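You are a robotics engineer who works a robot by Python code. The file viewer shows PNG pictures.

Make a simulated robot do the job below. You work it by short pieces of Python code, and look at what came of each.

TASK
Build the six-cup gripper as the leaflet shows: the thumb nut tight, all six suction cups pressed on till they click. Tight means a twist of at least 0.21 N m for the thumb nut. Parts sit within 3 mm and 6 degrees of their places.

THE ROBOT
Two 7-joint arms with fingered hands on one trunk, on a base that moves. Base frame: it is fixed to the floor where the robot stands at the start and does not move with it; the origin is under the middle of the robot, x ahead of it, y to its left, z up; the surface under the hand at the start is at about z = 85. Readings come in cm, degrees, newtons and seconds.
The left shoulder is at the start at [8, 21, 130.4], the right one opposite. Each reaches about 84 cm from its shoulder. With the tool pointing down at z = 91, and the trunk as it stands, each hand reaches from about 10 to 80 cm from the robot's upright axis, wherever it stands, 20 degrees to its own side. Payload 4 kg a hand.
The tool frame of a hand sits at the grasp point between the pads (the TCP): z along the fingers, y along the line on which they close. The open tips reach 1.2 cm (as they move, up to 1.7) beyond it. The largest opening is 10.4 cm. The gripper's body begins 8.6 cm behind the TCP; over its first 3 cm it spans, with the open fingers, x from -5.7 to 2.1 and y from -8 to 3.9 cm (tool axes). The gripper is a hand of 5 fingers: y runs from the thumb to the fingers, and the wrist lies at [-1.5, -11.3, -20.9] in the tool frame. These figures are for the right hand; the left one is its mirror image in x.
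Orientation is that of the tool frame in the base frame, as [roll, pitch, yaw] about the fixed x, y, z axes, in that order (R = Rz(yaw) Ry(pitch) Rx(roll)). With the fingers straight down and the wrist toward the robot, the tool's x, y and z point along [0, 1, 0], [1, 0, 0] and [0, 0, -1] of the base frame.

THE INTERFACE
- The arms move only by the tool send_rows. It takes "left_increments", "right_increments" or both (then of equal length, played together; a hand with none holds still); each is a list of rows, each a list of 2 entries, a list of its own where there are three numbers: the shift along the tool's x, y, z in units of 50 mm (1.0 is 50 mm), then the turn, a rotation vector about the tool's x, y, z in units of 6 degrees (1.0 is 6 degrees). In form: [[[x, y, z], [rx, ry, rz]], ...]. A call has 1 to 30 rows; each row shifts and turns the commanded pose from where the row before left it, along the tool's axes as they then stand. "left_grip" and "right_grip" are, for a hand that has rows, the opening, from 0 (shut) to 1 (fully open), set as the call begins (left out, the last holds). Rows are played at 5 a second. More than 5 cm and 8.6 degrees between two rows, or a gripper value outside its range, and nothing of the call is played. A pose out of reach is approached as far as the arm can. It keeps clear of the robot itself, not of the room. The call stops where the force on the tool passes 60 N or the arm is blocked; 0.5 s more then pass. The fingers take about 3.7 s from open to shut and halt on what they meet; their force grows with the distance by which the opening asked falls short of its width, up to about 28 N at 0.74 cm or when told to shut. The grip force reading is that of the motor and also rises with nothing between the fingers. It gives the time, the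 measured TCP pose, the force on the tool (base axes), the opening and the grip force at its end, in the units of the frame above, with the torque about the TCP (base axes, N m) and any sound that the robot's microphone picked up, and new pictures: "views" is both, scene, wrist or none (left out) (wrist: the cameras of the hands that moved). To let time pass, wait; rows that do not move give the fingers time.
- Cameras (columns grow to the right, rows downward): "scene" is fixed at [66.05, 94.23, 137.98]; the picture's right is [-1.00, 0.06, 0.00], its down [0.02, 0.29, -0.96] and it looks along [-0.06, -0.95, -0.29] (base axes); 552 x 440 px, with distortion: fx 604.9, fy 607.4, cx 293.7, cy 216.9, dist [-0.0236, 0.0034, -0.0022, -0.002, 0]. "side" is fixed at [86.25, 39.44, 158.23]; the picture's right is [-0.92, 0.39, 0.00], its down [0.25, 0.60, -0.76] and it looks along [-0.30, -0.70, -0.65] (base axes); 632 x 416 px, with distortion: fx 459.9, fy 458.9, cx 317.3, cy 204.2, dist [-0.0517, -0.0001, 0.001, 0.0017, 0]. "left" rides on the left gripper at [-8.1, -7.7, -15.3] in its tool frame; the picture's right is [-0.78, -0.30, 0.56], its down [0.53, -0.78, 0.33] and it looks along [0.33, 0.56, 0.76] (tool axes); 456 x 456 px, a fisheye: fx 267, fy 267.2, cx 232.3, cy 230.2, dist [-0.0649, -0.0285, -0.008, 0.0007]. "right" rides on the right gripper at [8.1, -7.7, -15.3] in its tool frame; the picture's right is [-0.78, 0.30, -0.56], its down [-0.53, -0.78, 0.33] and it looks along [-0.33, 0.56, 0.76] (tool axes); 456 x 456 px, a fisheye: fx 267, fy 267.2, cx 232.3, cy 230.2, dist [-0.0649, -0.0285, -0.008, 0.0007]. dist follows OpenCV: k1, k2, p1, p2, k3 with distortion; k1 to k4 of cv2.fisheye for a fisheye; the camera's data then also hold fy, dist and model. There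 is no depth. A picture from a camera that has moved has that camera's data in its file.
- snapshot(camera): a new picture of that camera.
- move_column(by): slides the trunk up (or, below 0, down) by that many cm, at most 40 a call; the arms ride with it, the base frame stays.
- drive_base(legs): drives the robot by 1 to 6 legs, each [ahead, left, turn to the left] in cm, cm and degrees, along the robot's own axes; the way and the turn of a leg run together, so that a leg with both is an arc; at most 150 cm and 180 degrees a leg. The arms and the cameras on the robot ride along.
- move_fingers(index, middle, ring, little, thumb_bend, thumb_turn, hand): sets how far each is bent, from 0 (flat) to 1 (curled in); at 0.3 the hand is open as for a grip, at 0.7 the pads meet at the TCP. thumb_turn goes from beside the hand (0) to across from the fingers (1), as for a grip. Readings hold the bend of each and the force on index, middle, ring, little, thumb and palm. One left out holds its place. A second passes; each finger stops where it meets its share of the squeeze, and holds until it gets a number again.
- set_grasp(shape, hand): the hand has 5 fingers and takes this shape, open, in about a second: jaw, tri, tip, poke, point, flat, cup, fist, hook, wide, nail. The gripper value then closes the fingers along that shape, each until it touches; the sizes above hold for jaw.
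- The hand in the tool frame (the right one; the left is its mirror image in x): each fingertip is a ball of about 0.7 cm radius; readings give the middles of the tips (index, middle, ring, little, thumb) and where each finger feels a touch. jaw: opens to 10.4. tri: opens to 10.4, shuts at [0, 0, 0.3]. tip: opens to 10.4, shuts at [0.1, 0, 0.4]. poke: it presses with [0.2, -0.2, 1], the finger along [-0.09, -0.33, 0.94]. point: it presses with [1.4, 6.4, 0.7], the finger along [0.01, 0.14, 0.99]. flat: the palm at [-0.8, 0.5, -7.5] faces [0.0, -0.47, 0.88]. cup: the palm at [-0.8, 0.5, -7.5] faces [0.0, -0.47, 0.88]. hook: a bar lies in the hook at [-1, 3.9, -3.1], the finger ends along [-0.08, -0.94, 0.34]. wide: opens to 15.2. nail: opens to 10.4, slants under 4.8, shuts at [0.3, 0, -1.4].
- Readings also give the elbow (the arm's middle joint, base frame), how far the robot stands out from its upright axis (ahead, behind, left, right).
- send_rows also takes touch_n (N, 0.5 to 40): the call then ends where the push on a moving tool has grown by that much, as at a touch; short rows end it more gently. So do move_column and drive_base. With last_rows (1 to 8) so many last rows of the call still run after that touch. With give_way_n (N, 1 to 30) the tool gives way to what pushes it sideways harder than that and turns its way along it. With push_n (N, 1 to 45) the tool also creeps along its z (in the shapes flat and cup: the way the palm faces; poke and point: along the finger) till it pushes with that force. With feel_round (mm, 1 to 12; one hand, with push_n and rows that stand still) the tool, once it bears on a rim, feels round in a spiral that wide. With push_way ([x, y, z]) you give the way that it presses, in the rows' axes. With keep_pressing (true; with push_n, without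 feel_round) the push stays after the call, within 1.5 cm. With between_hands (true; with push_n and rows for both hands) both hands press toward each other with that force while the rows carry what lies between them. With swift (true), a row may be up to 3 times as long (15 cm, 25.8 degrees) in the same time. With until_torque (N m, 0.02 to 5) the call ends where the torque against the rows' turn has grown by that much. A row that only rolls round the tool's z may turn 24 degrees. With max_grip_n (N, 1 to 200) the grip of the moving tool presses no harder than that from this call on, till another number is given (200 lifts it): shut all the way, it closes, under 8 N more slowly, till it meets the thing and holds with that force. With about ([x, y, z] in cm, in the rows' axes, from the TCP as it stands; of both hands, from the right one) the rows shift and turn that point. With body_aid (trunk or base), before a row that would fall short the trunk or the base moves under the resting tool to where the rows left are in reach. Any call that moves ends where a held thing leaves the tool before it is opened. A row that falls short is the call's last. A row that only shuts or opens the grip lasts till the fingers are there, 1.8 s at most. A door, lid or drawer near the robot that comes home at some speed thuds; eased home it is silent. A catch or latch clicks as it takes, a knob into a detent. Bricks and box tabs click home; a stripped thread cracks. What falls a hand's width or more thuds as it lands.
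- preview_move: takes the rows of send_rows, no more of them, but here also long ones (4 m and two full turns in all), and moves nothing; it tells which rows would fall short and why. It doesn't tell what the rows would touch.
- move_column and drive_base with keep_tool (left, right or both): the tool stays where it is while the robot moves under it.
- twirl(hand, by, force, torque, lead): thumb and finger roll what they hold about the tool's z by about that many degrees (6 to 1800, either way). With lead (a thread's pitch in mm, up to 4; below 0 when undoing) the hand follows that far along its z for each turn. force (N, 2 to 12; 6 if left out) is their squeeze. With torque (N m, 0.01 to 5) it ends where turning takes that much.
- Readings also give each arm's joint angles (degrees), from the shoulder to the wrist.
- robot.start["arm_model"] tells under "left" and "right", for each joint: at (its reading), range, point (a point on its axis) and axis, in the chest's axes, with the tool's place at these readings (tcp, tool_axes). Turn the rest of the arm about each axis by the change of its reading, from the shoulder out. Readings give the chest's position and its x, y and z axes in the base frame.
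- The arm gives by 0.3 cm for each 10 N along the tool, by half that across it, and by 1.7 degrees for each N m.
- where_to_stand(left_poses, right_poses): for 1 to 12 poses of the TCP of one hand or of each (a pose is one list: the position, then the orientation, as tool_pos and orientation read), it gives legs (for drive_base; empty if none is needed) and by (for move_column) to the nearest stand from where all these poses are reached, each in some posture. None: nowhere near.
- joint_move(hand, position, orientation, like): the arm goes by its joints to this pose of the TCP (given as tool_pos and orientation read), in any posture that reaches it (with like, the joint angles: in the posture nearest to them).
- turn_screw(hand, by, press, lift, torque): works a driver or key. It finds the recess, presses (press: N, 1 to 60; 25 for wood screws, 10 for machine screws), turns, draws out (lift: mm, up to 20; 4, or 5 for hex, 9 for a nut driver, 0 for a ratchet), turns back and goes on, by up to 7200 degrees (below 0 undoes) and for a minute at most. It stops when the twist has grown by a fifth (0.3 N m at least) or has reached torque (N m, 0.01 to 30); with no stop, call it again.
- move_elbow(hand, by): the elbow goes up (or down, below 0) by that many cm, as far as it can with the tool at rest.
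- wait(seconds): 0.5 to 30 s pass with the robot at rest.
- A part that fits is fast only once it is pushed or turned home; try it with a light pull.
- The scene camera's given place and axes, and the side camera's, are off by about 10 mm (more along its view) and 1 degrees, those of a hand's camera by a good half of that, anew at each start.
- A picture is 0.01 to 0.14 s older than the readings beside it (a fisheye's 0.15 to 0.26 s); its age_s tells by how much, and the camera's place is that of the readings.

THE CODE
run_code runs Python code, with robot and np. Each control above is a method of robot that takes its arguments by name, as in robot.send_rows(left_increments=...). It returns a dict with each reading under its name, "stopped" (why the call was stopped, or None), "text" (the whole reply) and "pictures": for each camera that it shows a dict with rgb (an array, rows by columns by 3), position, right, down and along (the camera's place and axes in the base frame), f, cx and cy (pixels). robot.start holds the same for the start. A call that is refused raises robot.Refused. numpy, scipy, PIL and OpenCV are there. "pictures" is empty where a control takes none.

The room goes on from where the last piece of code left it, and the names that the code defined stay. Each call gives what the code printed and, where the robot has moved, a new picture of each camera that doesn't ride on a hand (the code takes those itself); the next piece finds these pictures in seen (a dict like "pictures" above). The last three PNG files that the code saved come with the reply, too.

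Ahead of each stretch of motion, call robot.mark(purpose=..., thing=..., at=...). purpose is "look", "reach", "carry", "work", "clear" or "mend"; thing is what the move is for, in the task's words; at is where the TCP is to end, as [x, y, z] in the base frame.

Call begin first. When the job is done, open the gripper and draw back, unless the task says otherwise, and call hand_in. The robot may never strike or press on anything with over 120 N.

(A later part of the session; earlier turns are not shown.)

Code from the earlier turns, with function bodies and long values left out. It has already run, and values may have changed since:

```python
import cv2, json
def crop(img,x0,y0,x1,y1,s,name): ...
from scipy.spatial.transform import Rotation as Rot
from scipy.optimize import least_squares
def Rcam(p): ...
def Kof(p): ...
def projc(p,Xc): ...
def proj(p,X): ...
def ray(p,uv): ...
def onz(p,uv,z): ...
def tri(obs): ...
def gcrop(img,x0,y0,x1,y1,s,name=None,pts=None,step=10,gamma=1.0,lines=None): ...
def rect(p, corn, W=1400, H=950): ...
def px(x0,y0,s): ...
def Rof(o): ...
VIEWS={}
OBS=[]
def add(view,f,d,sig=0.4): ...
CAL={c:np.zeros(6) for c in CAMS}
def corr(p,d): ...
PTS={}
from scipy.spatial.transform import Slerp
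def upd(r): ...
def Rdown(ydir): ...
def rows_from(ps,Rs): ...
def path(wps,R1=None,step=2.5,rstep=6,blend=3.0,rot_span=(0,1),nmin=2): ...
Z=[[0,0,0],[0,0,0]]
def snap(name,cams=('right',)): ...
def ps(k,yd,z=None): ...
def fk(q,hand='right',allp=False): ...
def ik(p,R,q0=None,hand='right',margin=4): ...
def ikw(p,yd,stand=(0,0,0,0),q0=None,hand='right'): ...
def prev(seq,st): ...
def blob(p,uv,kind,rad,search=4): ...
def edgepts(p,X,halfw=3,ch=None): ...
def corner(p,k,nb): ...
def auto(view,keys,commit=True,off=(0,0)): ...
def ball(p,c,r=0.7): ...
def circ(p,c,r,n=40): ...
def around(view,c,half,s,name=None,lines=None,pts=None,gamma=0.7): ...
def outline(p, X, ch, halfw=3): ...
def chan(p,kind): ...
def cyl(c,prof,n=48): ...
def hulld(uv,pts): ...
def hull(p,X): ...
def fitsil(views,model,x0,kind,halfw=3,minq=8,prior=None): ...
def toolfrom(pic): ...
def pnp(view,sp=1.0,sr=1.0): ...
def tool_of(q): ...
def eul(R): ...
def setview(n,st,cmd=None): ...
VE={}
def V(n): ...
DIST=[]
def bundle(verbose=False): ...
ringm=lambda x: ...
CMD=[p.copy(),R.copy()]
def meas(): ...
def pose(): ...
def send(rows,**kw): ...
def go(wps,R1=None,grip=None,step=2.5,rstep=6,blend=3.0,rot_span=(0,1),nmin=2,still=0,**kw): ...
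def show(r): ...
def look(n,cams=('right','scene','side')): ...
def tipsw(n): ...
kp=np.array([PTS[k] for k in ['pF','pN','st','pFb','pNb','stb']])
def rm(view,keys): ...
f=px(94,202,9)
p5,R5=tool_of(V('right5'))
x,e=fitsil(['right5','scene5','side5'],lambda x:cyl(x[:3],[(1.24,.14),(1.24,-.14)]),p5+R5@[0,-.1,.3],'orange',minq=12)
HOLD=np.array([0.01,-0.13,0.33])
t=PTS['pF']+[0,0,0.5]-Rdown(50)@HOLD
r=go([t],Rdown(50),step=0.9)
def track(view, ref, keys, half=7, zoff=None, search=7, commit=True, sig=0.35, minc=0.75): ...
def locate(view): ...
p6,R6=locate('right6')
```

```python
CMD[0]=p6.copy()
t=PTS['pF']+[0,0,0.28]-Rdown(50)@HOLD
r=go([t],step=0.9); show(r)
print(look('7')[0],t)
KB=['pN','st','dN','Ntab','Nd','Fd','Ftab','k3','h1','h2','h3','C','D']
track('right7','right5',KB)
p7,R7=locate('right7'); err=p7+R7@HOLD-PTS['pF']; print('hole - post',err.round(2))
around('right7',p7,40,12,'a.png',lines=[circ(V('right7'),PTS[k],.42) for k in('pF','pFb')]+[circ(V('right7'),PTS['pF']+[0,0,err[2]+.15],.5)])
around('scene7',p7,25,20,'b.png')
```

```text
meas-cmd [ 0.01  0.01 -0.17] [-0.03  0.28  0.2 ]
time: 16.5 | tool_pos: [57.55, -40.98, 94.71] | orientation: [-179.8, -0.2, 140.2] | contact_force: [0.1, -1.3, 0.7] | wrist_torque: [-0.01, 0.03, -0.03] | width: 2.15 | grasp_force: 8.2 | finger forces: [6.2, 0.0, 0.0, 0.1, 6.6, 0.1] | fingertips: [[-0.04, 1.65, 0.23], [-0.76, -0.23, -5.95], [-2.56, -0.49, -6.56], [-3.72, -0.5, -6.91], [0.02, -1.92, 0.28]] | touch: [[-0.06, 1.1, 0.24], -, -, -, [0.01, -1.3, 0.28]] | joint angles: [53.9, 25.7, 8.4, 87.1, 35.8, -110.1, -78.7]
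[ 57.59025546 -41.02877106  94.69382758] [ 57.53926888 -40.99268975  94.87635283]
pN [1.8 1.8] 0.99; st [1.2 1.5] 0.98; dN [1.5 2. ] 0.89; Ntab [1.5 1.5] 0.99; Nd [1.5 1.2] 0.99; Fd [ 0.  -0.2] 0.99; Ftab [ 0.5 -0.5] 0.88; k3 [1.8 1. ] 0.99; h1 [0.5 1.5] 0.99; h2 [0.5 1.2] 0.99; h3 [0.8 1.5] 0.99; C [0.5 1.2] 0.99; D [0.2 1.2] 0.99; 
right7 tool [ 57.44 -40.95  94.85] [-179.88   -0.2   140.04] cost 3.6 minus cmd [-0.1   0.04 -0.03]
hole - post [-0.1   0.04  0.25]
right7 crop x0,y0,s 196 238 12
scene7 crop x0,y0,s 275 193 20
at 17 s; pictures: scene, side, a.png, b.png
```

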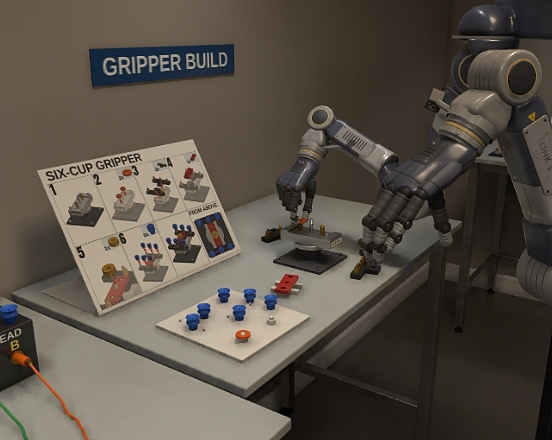

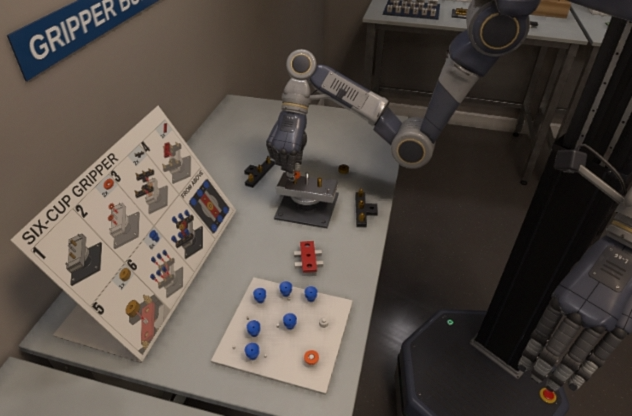

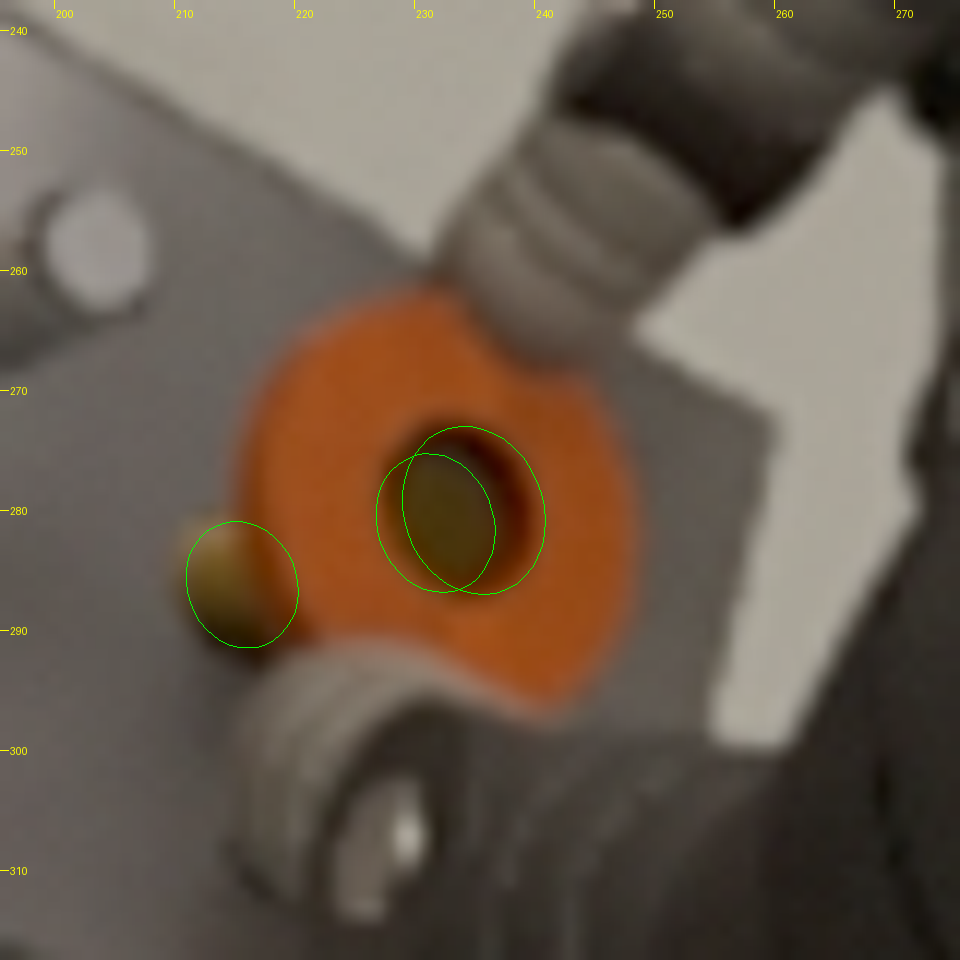

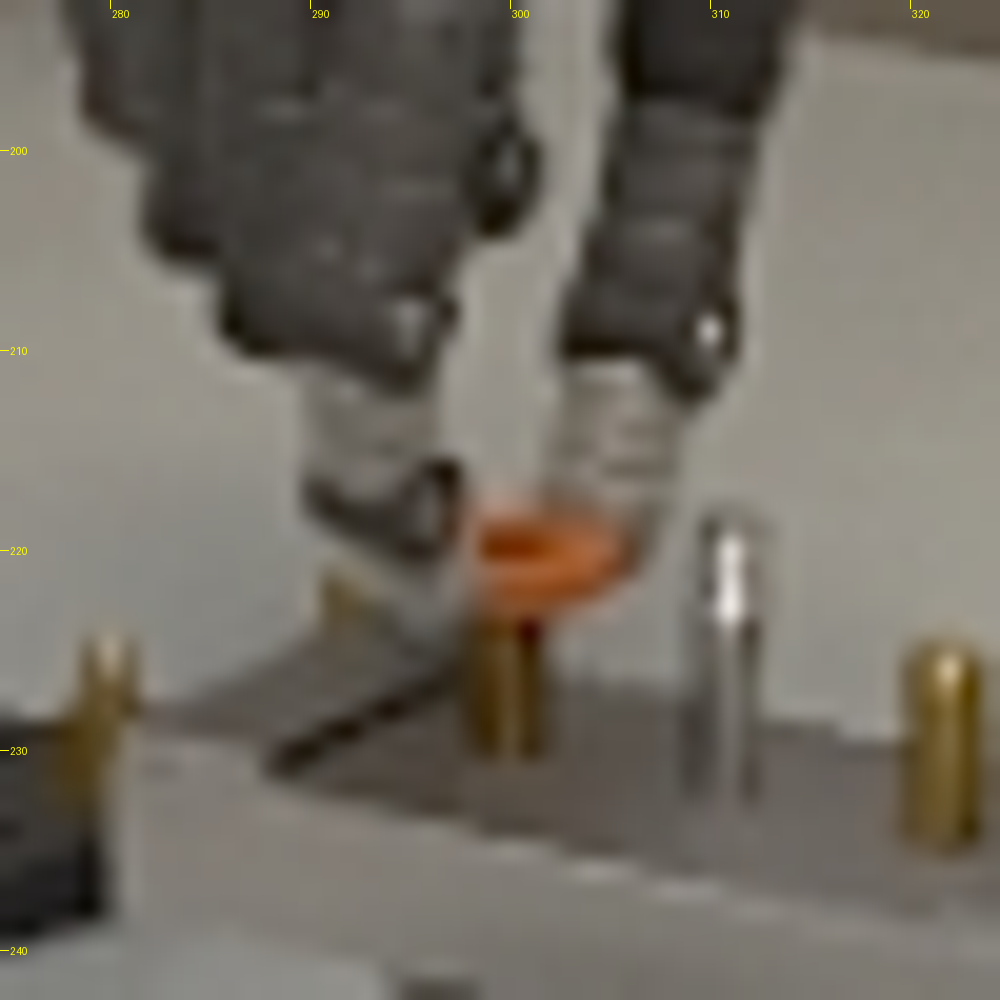

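```python
CMD[0]=p7.copy()
def line(offs,R=None):
    p,R0=pose(); return rows_from([p+np.array(o,float) for o in offs],[R0 if R is None else R]*len(offs))
dz=np.cumsum([.1,.1,.1,.12,.15,.2,.25,.25,.2,.15,.1])
r=send(line([[.06,-.04,-d] for d in dz]),touch_n=3); show(r)
print(look('8')[0])
track('right8','right5',KB); p8,R8=locate('right8')
around('right8',p8,40,12,'a.png'); around('scene8',p8,25,20,'b.png')
```

```text
time: 18.9 | tool_pos: [57.61, -41.24, 93.51] | orientation: [-179.8, -0.2, 140.2] | contact_force: [-1.0, 0.0, -0.3] | wrist_torque: [0.0, -0.01, 0.04] | width: 2.05 | grasp_force: 8.4 | finger forces: [6.4, 0.0, 0.0, 0.0, 6.6, 0.0] | fingertips: [[0.12, 1.59, 0.42], [-0.76, -0.23, -5.95], [-2.56, -0.49, -6.56], [-3.72, -0.5, -6.91], [0.0, -1.81, 0.33]] | touch: [[0.08, 1.09, 0.37], -, -, -, [-0.04, -1.27, 0.24]] | joint angles: [54.0, 25.1, 8.4, 85.4, 35.4, -108.2, -80.3] | stopped in row 10 (right hand): the force on the tool changed by as much as was asked; the commanded pose now lies on the row's line, as far along as the tool got
[ 57.63435452 -41.2049462   93.43518246]
pN [0.5 2.2] 0.96; st [0.8 2. ] 0.98; dN [0.5 2. ] 0.86; Ntab [0. 2.] 0.98; Nd [0.2 1.8] 0.99; Fd [0.2 0.5] 0.98; Ftab [0.8 0.5] 0.86; k3 [0.8 1.8] 0.99; h1 [-0.2  1. ] 0.98; h2 [-0.2  0.8] 0.99; h3 [0. 1.] 0.99; C [-0.2  0.8] 0.99; D [0.  0.8] 0.98; 
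right8 tool [ 57.61 -41.09  93.46] [-179.9    -0.22  140.04] cost 3.0 minus cmd [-0.    0.15 -0.05]
right8 crop x0,y0,s 196 238 12
scene8 crop x0,y0,s 274 199 20
at 19 s; pictures: scene, side, a.png, b.png
```

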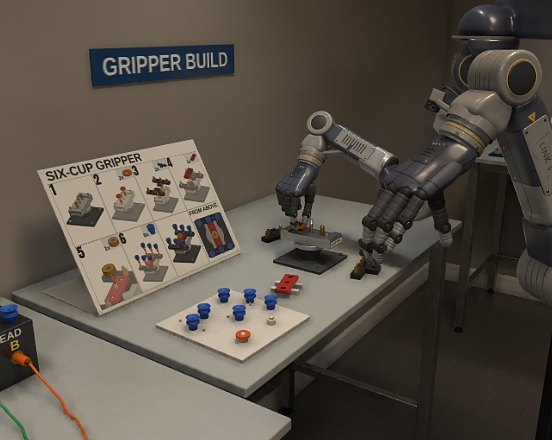

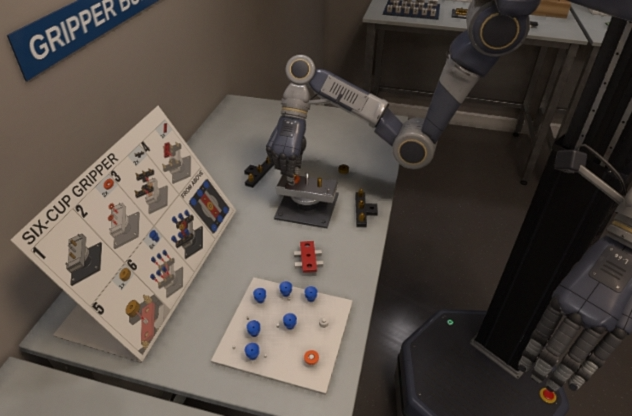

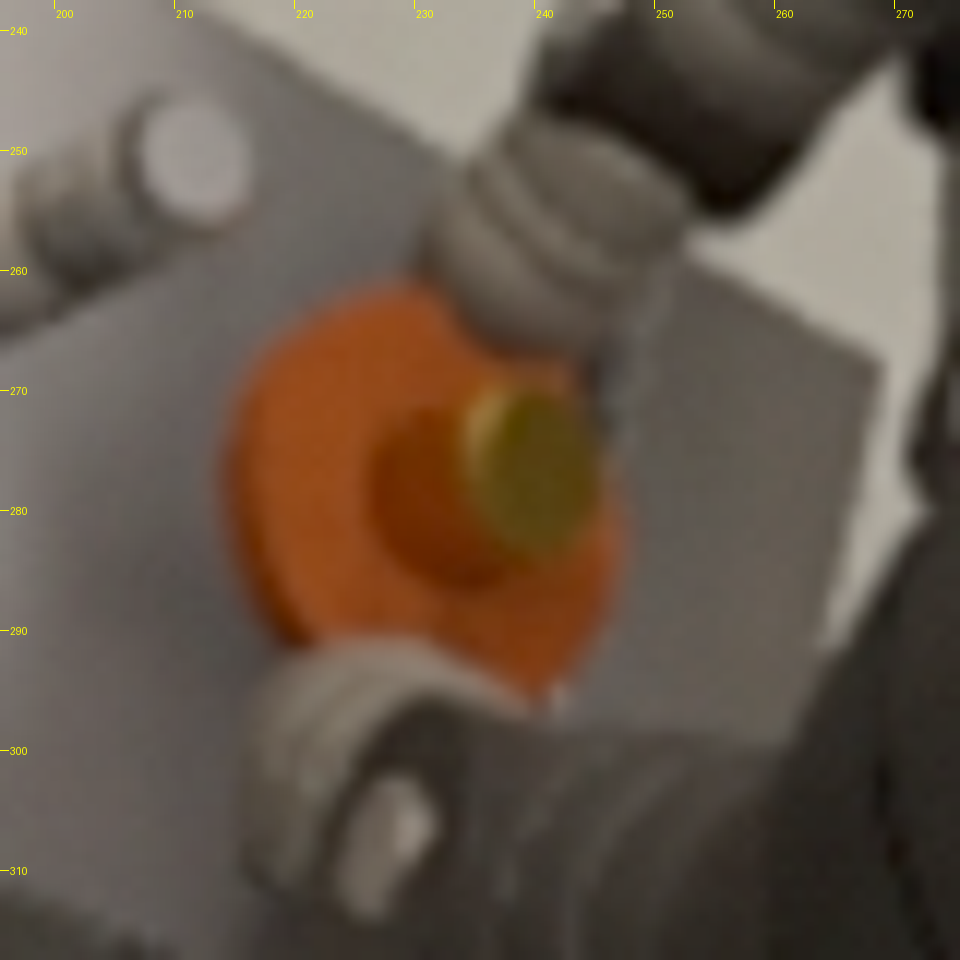

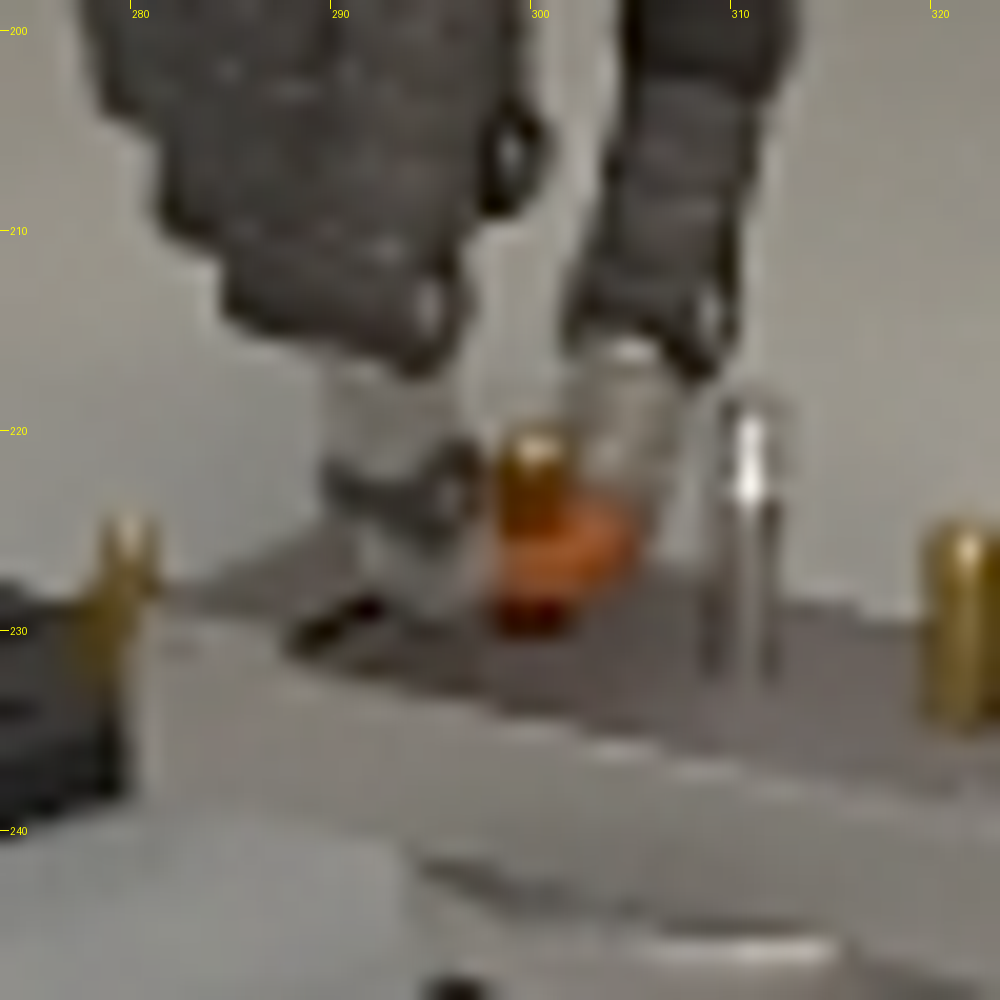

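```python
CMD[0]=p8.copy(); CMD[1]=Rot.from_matrix([R8,Rdown(50)]).mean().as_matrix()
r=send(line([[-.04,.05,-.15],[-.06,.07,-.3]])); 
robot.mark(purpose='clear',thing='first orange seal ring',at=(pose()[0]+[0,0,5]).round(1).tolist())
r=send([Z],right_grip=0.35); show(r)
p,R=pose(); t=PTS['Rr1']-Rdown(45)@HOLD+[0,0,1.8]
robot.mark(purpose='reach',thing='second orange seal ring',at=(t-[0,0,1.8]).round(1).tolist())
r=go([p+[0,0,6.5],t+[0,0,8],t],Rdown(45),step=3.0,blend=4,rot_span=(.1,.9)); show(r)
print(look('9')[0],t)
KT=['B','C','D','A','c1','c2','c3','c4','c5','c6','r1','h1','h2']
track('right9','right3',['B','r1']); track('right9','right2',['C','c5','c4','c3','D'])
p9,R9=locate('right9'); print('ring in tool',(R9.T@(PTS['Rr1']-p9)).round(2))
gcrop(V('right9')['rgb'],0,0,456,456,2.5,'a.png',step=50,pts=proj(V('right9'),np.array([PTS[k] for k in KT])),lines=[circ(V('right9'),PTS['Rr1']+[0,0,.15],1.22)])
around('scene9',PTS['st'],30,18,'b.png')
```

```text
meas-cmd [ 0.08 -0.11  0.04] [-0.12  0.09  0.18]
meas-cmd [ 0.05 -0.13  0.04] [-0.06  0.16  0.18]
time: 21.2 | tool_pos: [57.6, -41.15, 93.2] | orientation: [-179.8, -0.2, 140.2] | contact_force: [-0.3, 0.1, 0.0] | mean force: [-0.44, -0.03, 0.54] | wrist_torque: [-0.01, 0.03, 0.01] | width: 3.83 | grasp_force: 0.1 | finger forces: [0.0, 0.1, 0.1, 0.0, 0.0, 0.0] | fingertips: [[-0.03, 2.47, 0.39], [-0.76, -0.35, -4.69], [-2.47, -0.7, -5.81], [-3.62, -0.95, -6.28], [-0.02, -2.65, 0.28]] | joint angles: [54.0, 24.6, 8.4, 85.4, 35.4, -107.8, -80.5]
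meas-cmd [-0.09  0.14  0.16] [ 0.07 -0.35  0.2 ]
time: 26.6 | tool_pos: [70.04, 0.2, 89.34] | orientation: [179.7, 0.2, 135.2] | contact_force: [0.0, -0.6, -0.5] | wrist_torque: [-0.02, 0.02, 0.01] | width: 3.83 | grasp_force: 0.1 | finger forces: [0.1, 0.1, 0.0, 0.0, 0.0, 0.1] | fingertips: [[-0.03, 2.47, 0.39], [-0.76, -0.35, -4.69], [-2.47, -0.68, -5.46], [-3.69, -0.87, -6.23], [-0.02, -2.65, 0.28]] | joint angles: [2.8, 32.6, -10.3, 66.3, 18.2, -63.1, -21.2]
[69.9449664   0.24258009 89.27956612] [70.12550519  0.06238969 89.18287848]
B [-0.8  0.8] 0.98; r1 [-0.5  0.8] 0.93; 
C [0.2 1. ] 0.95; c4 [0.5 1. ] 0.84; c3 [0.8 0.5] 0.88; 
right9 tool [70.02  0.29 89.23] [179.64   0.06 135.  ] cost 3.0 minus cmd [-0.1   0.23  0.05]
ring in tool [-0.22 -0.23  2.18]
scene9 crop x0,y0,s 281 188 18
at 27 s; pictures: scene, side, a.png, b.png
```

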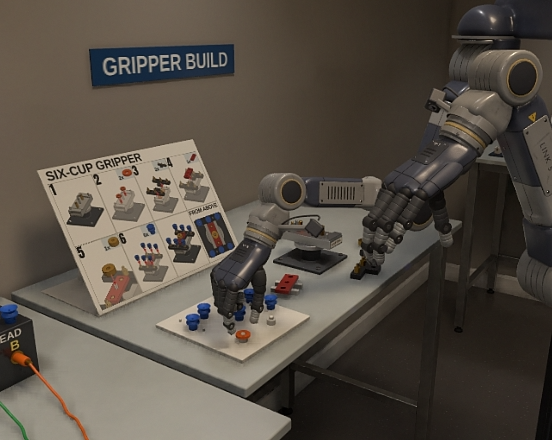

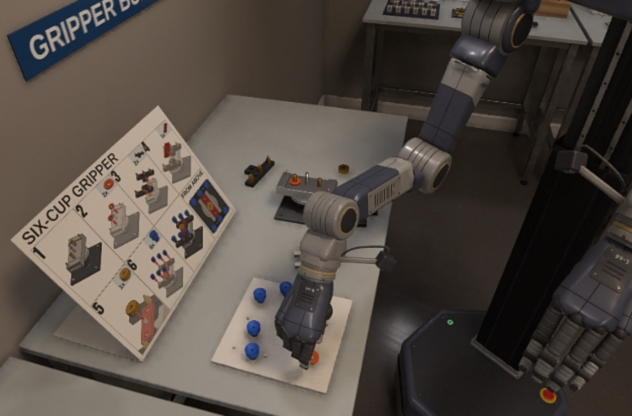

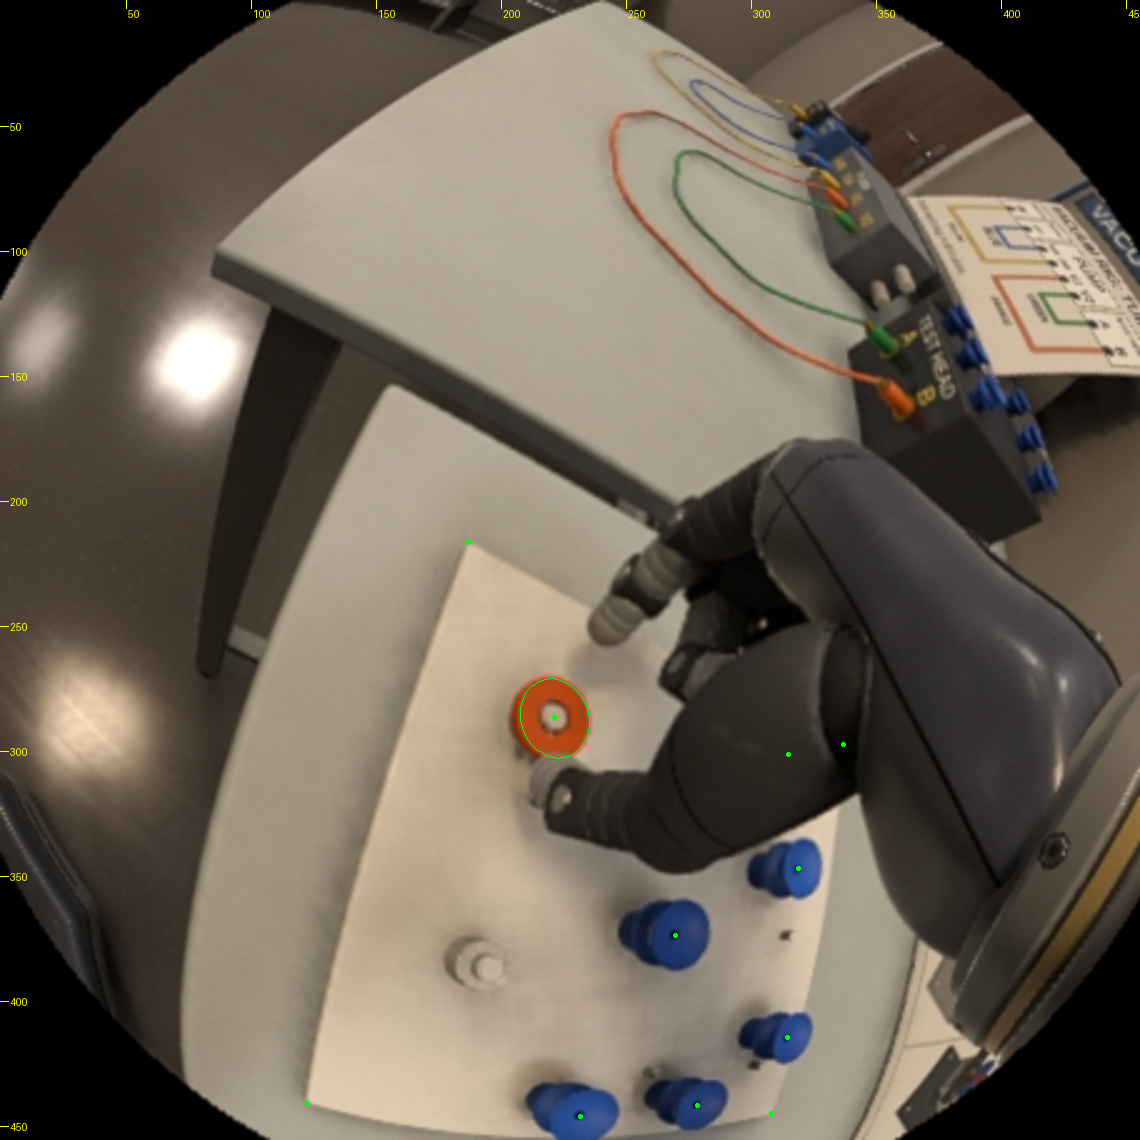

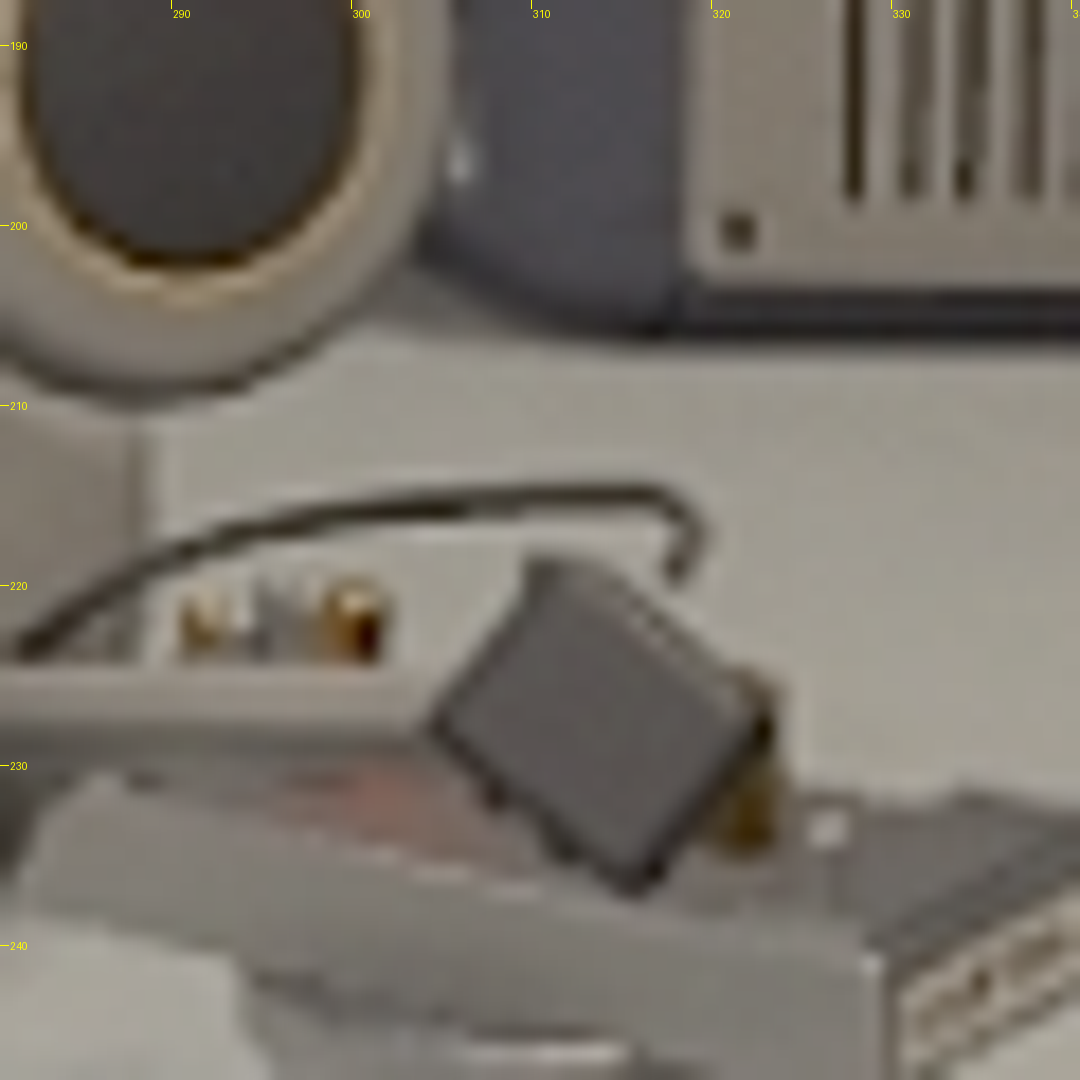

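```python
def sync(p,R,w=0.5):
    CMD[0]=p.copy(); CMD[1]=Slerp([0,1],Rot.from_matrix([CMD[1],R]))(w).as_matrix()
sync(p9,R9)
t=PTS['Rr1']-Rdown(45)@HOLD
r=go([t],Rdown(45),step=0.9); 
r=send([Z],right_grip=0,max_grip_n=8); show(r)
if 1.9<r['right_width']<2.5:
    p,R=pose(); t=PTS['pN']+[0,0,0.8]-Rdown(40)@HOLD
    robot.mark(purpose='carry',thing='second orange seal ring',at=[52.7,-37.4,93.2])
    r=go([p+[0,0,8],t+[0,0,6.5],t],Rdown(40),step=3.0,blend=4); show(r)
    print(look('10')[0],t)
    track('right10','right5',['st','dN','Ntab','Nd','Fd','Ftab','k3','h1','h2','h3','C','D'])
    p,R=locate('right10'); err=p+R@HOLD-PTS['pN']; print('hole - post',err.round(2))
    around('right10',p,40,12,'a.png',lines=[circ(V('right10'),PTS[k],.42) for k in('pN','pNb')]+[circ(V('right10'),p+R@HOLD+[0,0,.15],.5)])
    around('scene10',p,30,18,'b.png')
    gcrop(V('right10')['rgb'],0,0,456,456,3,'c.png',step=50,pts=proj(V('right10'),np.array(list(PTS.values()))))
```

```text
meas-cmd [-0.06 -0.29 -0.08] [-0.35 -0.21  0.2 ]
meas-cmd [ 0.01 -0.22 -0.07] [-0.21 -0.21  0.1 ]
time: 29.9 | tool_pos: [70.14, -0.16, 87.31] | orientation: [-180.0, 0.3, 135.1] | contact_force: [0.6, -0.4, -0.2] | mean force: [-0.11, -0.05, -0.15] | wrist_torque: [-0.02, 0.0, 0.01] | width: 2.02 | grasp_force: 4.0 | finger forces: [6.5, 0.1, 0.0, 0.0, 6.4, 0.0] | fingertips: [[0.03, 1.64, 0.42], [-0.74, -0.3, -5.83], [-2.42, -0.53, -6.46], [-3.72, -0.61, -6.93], [-0.07, -1.79, 0.31]] | touch: [[0.24, 1.2, 0.42], -, -, -, [0.25, -1.31, 0.33]] | joint angles: [3.1, 32.0, -10.1, 63.5, 18.6, -60.2, -22.7]
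meas-cmd [ 0.18 -0.54  0.17] [-0.41  0.18  0.4 ]
time: 35.2 | tool_pos: [52.92, -37.98, 95.56] | orientation: [-179.6, 0.2, 130.4] | contact_force: [-0.2, -0.7, -1.4] | wrist_torque: [-0.01, 0.03, 0.0] | width: 2.09 | grasp_force: 3.5 | finger forces: [3.1, 0.0, 0.0, 0.0, 3.1, 0.0] | fingertips: [[0.0, 1.71, 0.37], [-0.78, -0.24, -5.45], [-2.52, -0.55, -6.19], [-3.63, -0.68, -6.76], [-0.03, -1.92, 0.26]] | touch: [[0.17, 1.22, 0.45], -, -, -, [0.22, -1.24, 0.3]] | joint angles: [62.2, 13.1, -0.9, 104.9, 38.6, -107.5, -66.9]
[ 52.85872474 -37.86835086  95.37850385] [ 52.73676131 -37.43910936  95.39280193]
st [ 2.5 -2.5] 0.76; dN [-3.2  0.8] 0.64; Ntab [1.2 1.2] 0.87; Nd [1.8 1.2] 0.91; Fd [-0.8 -0.2] 0.98; Ftab [-0.5  0. ] 0.78; k3 [0.5 0.2] 0.98; h1 [-0.2  2. ] 0.98; h2 [0. 2.] 0.95; h3 [-0.2  2. ] 0.99; C [-0.5  2. ] 0.99; D [-1.   1.2] 0.98; 
right10 tool [ 52.72 -37.8   95.6 ] [-179.85    0.18  130.27] cost 31.4 minus cmd [-0.01 -0.36  0.21]
hole - post [-0.01 -0.36  1.01]
right10 crop x0,y0,s 196 238 12
scene10 crop x0,y0,s 292 189 18
at 35 s; pictures: scene, side, a.png, b.png, c.png
```

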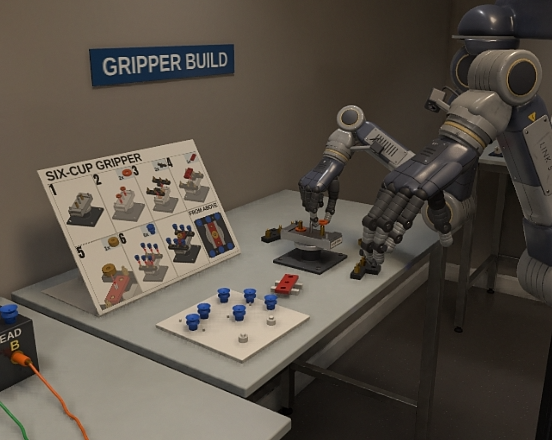

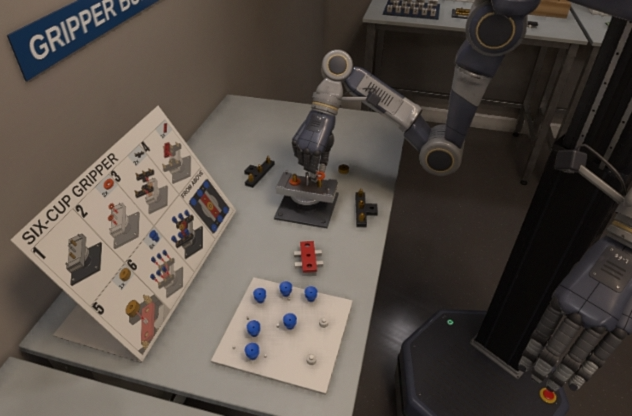

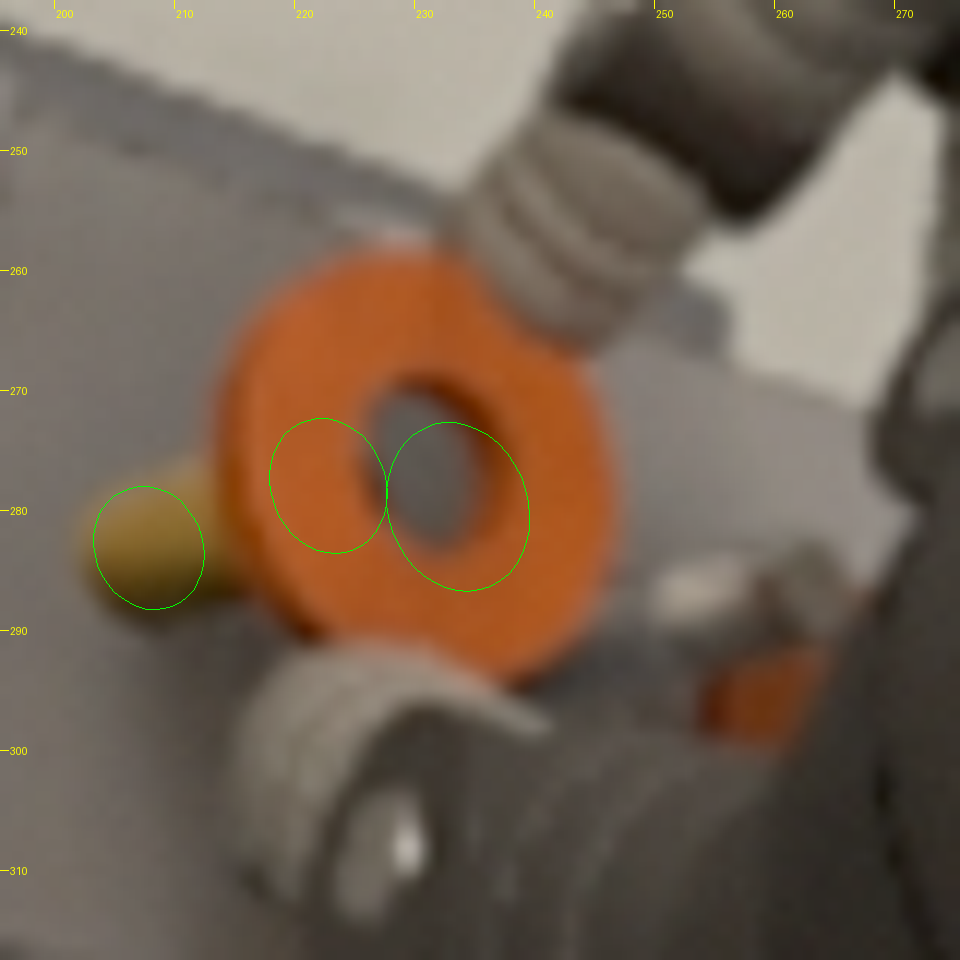

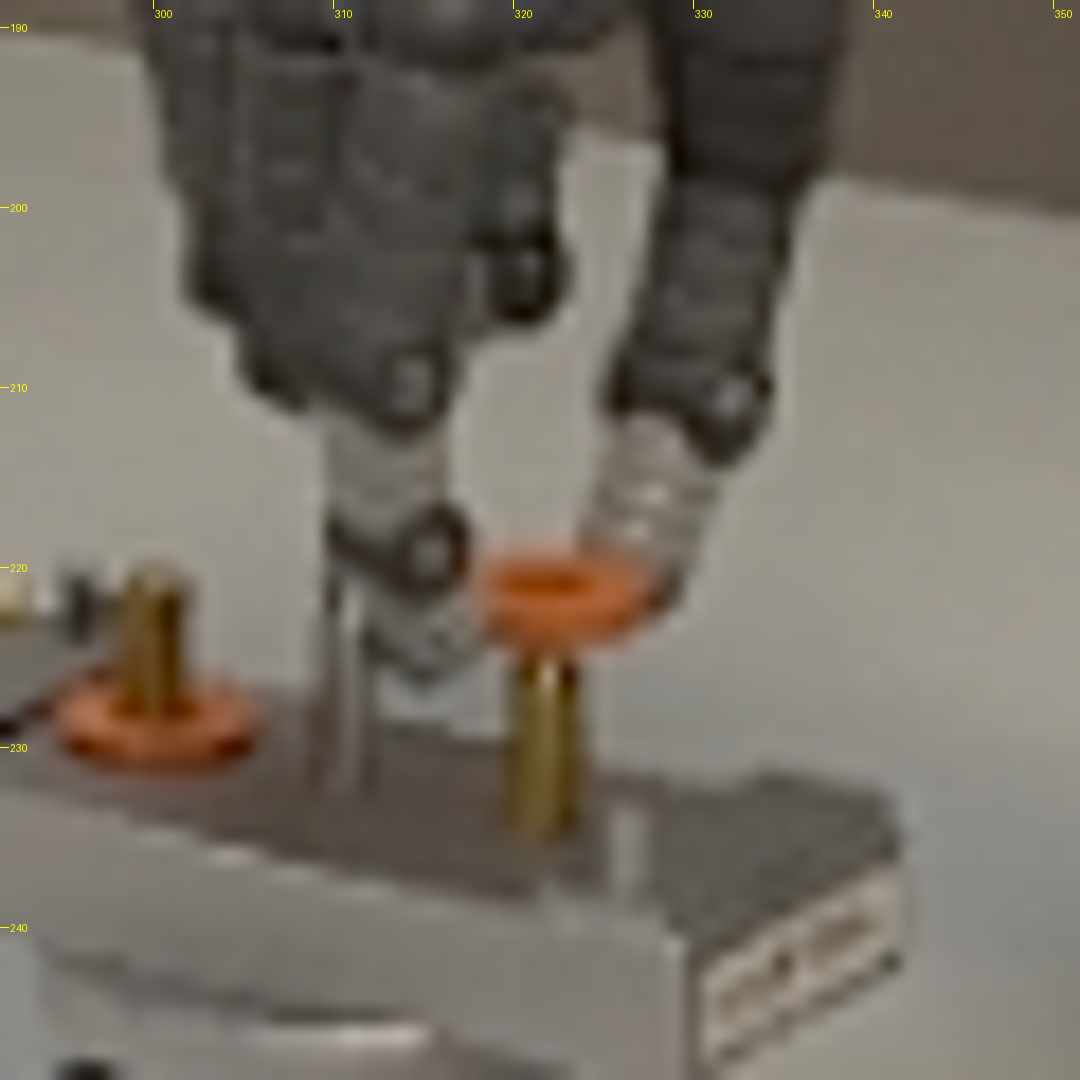

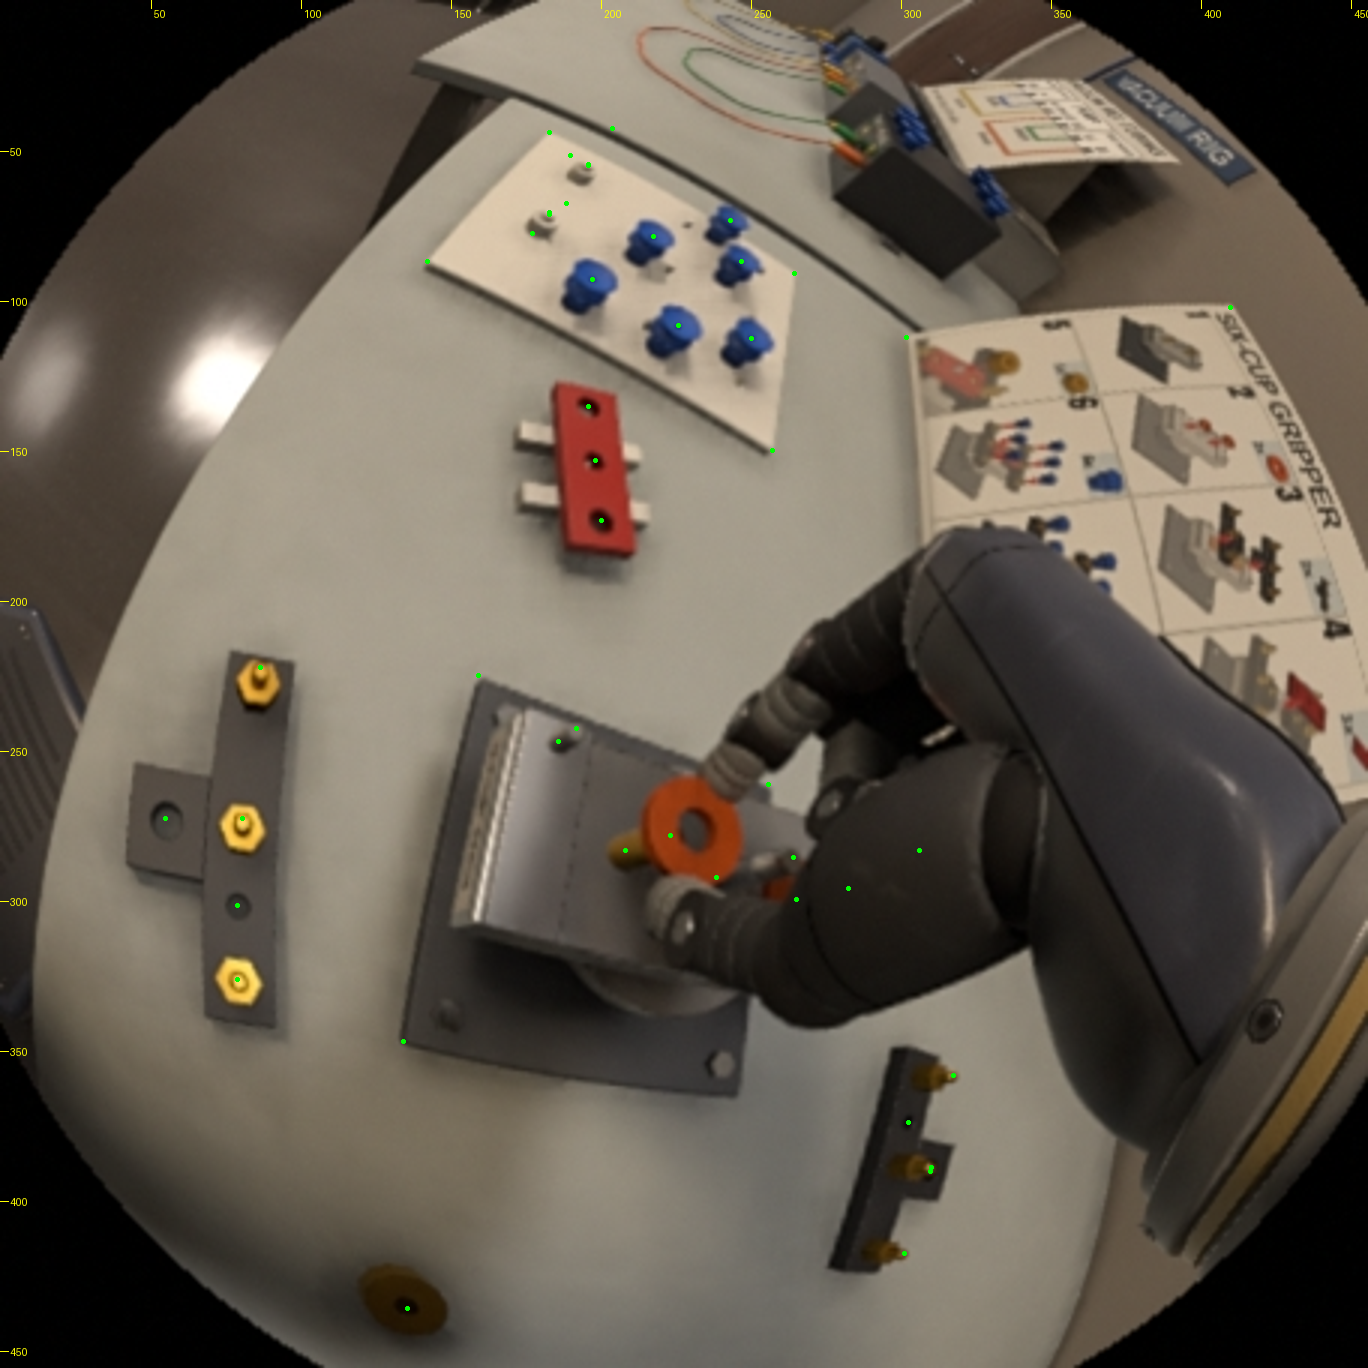

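```python
print(look('11')[0])
KB2=['Ntab','Nd','N1','N2','N3','Fd','k3','k2','h1','h2','h3','C','D']
track('right11','right5',[k for k in KB2 if k!='k2'],minc=.85)
p,R=locate('right11')
a=VIEWS['right10'][1]['rgb'].astype(np.float32).mean(2);b=VIEWS['right11'][1]['rgb'].astype(np.float32).mean(2)
print(cv2.phaseCorrelate(a[200:360,30:190],b[200:360,30:190]),VIEWS['right10'][1]['raw'][0],VIEWS['right11'][1]['raw'][0])
gcrop(V('right11')['rgb'],30,208,210,358,8,'a.png',gamma=0.7)
gcrop(V('right11')['rgb'],110,410,160,455,16,'b.png',gamma=0.5)
```

```text
[ 52.85872474 -37.86835086  95.37850385]
Ntab [1.2 1.2] 0.86; Nd [1.8 1.2] 0.91; N1 [-0.8  1.5] 0.78; N2 [0. 1.] 0.82; N3 [0.  0.2] 0.76; Fd [-0.8 -0.2] 0.98; k3 [0.5 0.2] 0.98; h1 [-0.5  2. ] 0.98; h2 [0. 2.] 0.95; h3 [-0.2  2. ] 0.99; C [-0.5  2. ] 0.99; D [-1.   1.2] 0.98; 
right11 tool [ 52.75 -37.79  95.67] [-179.71    0.16  130.27] cost 7.0 minus cmd [ 0.02 -0.35  0.27]
((-0.01510471788462553, 0.009932511634275443), 0.9983503763377667) [ 41.73 -36.45 110.52] [ 41.73 -36.45 110.52]
at 35 s; pictures: a.png, b.png
```

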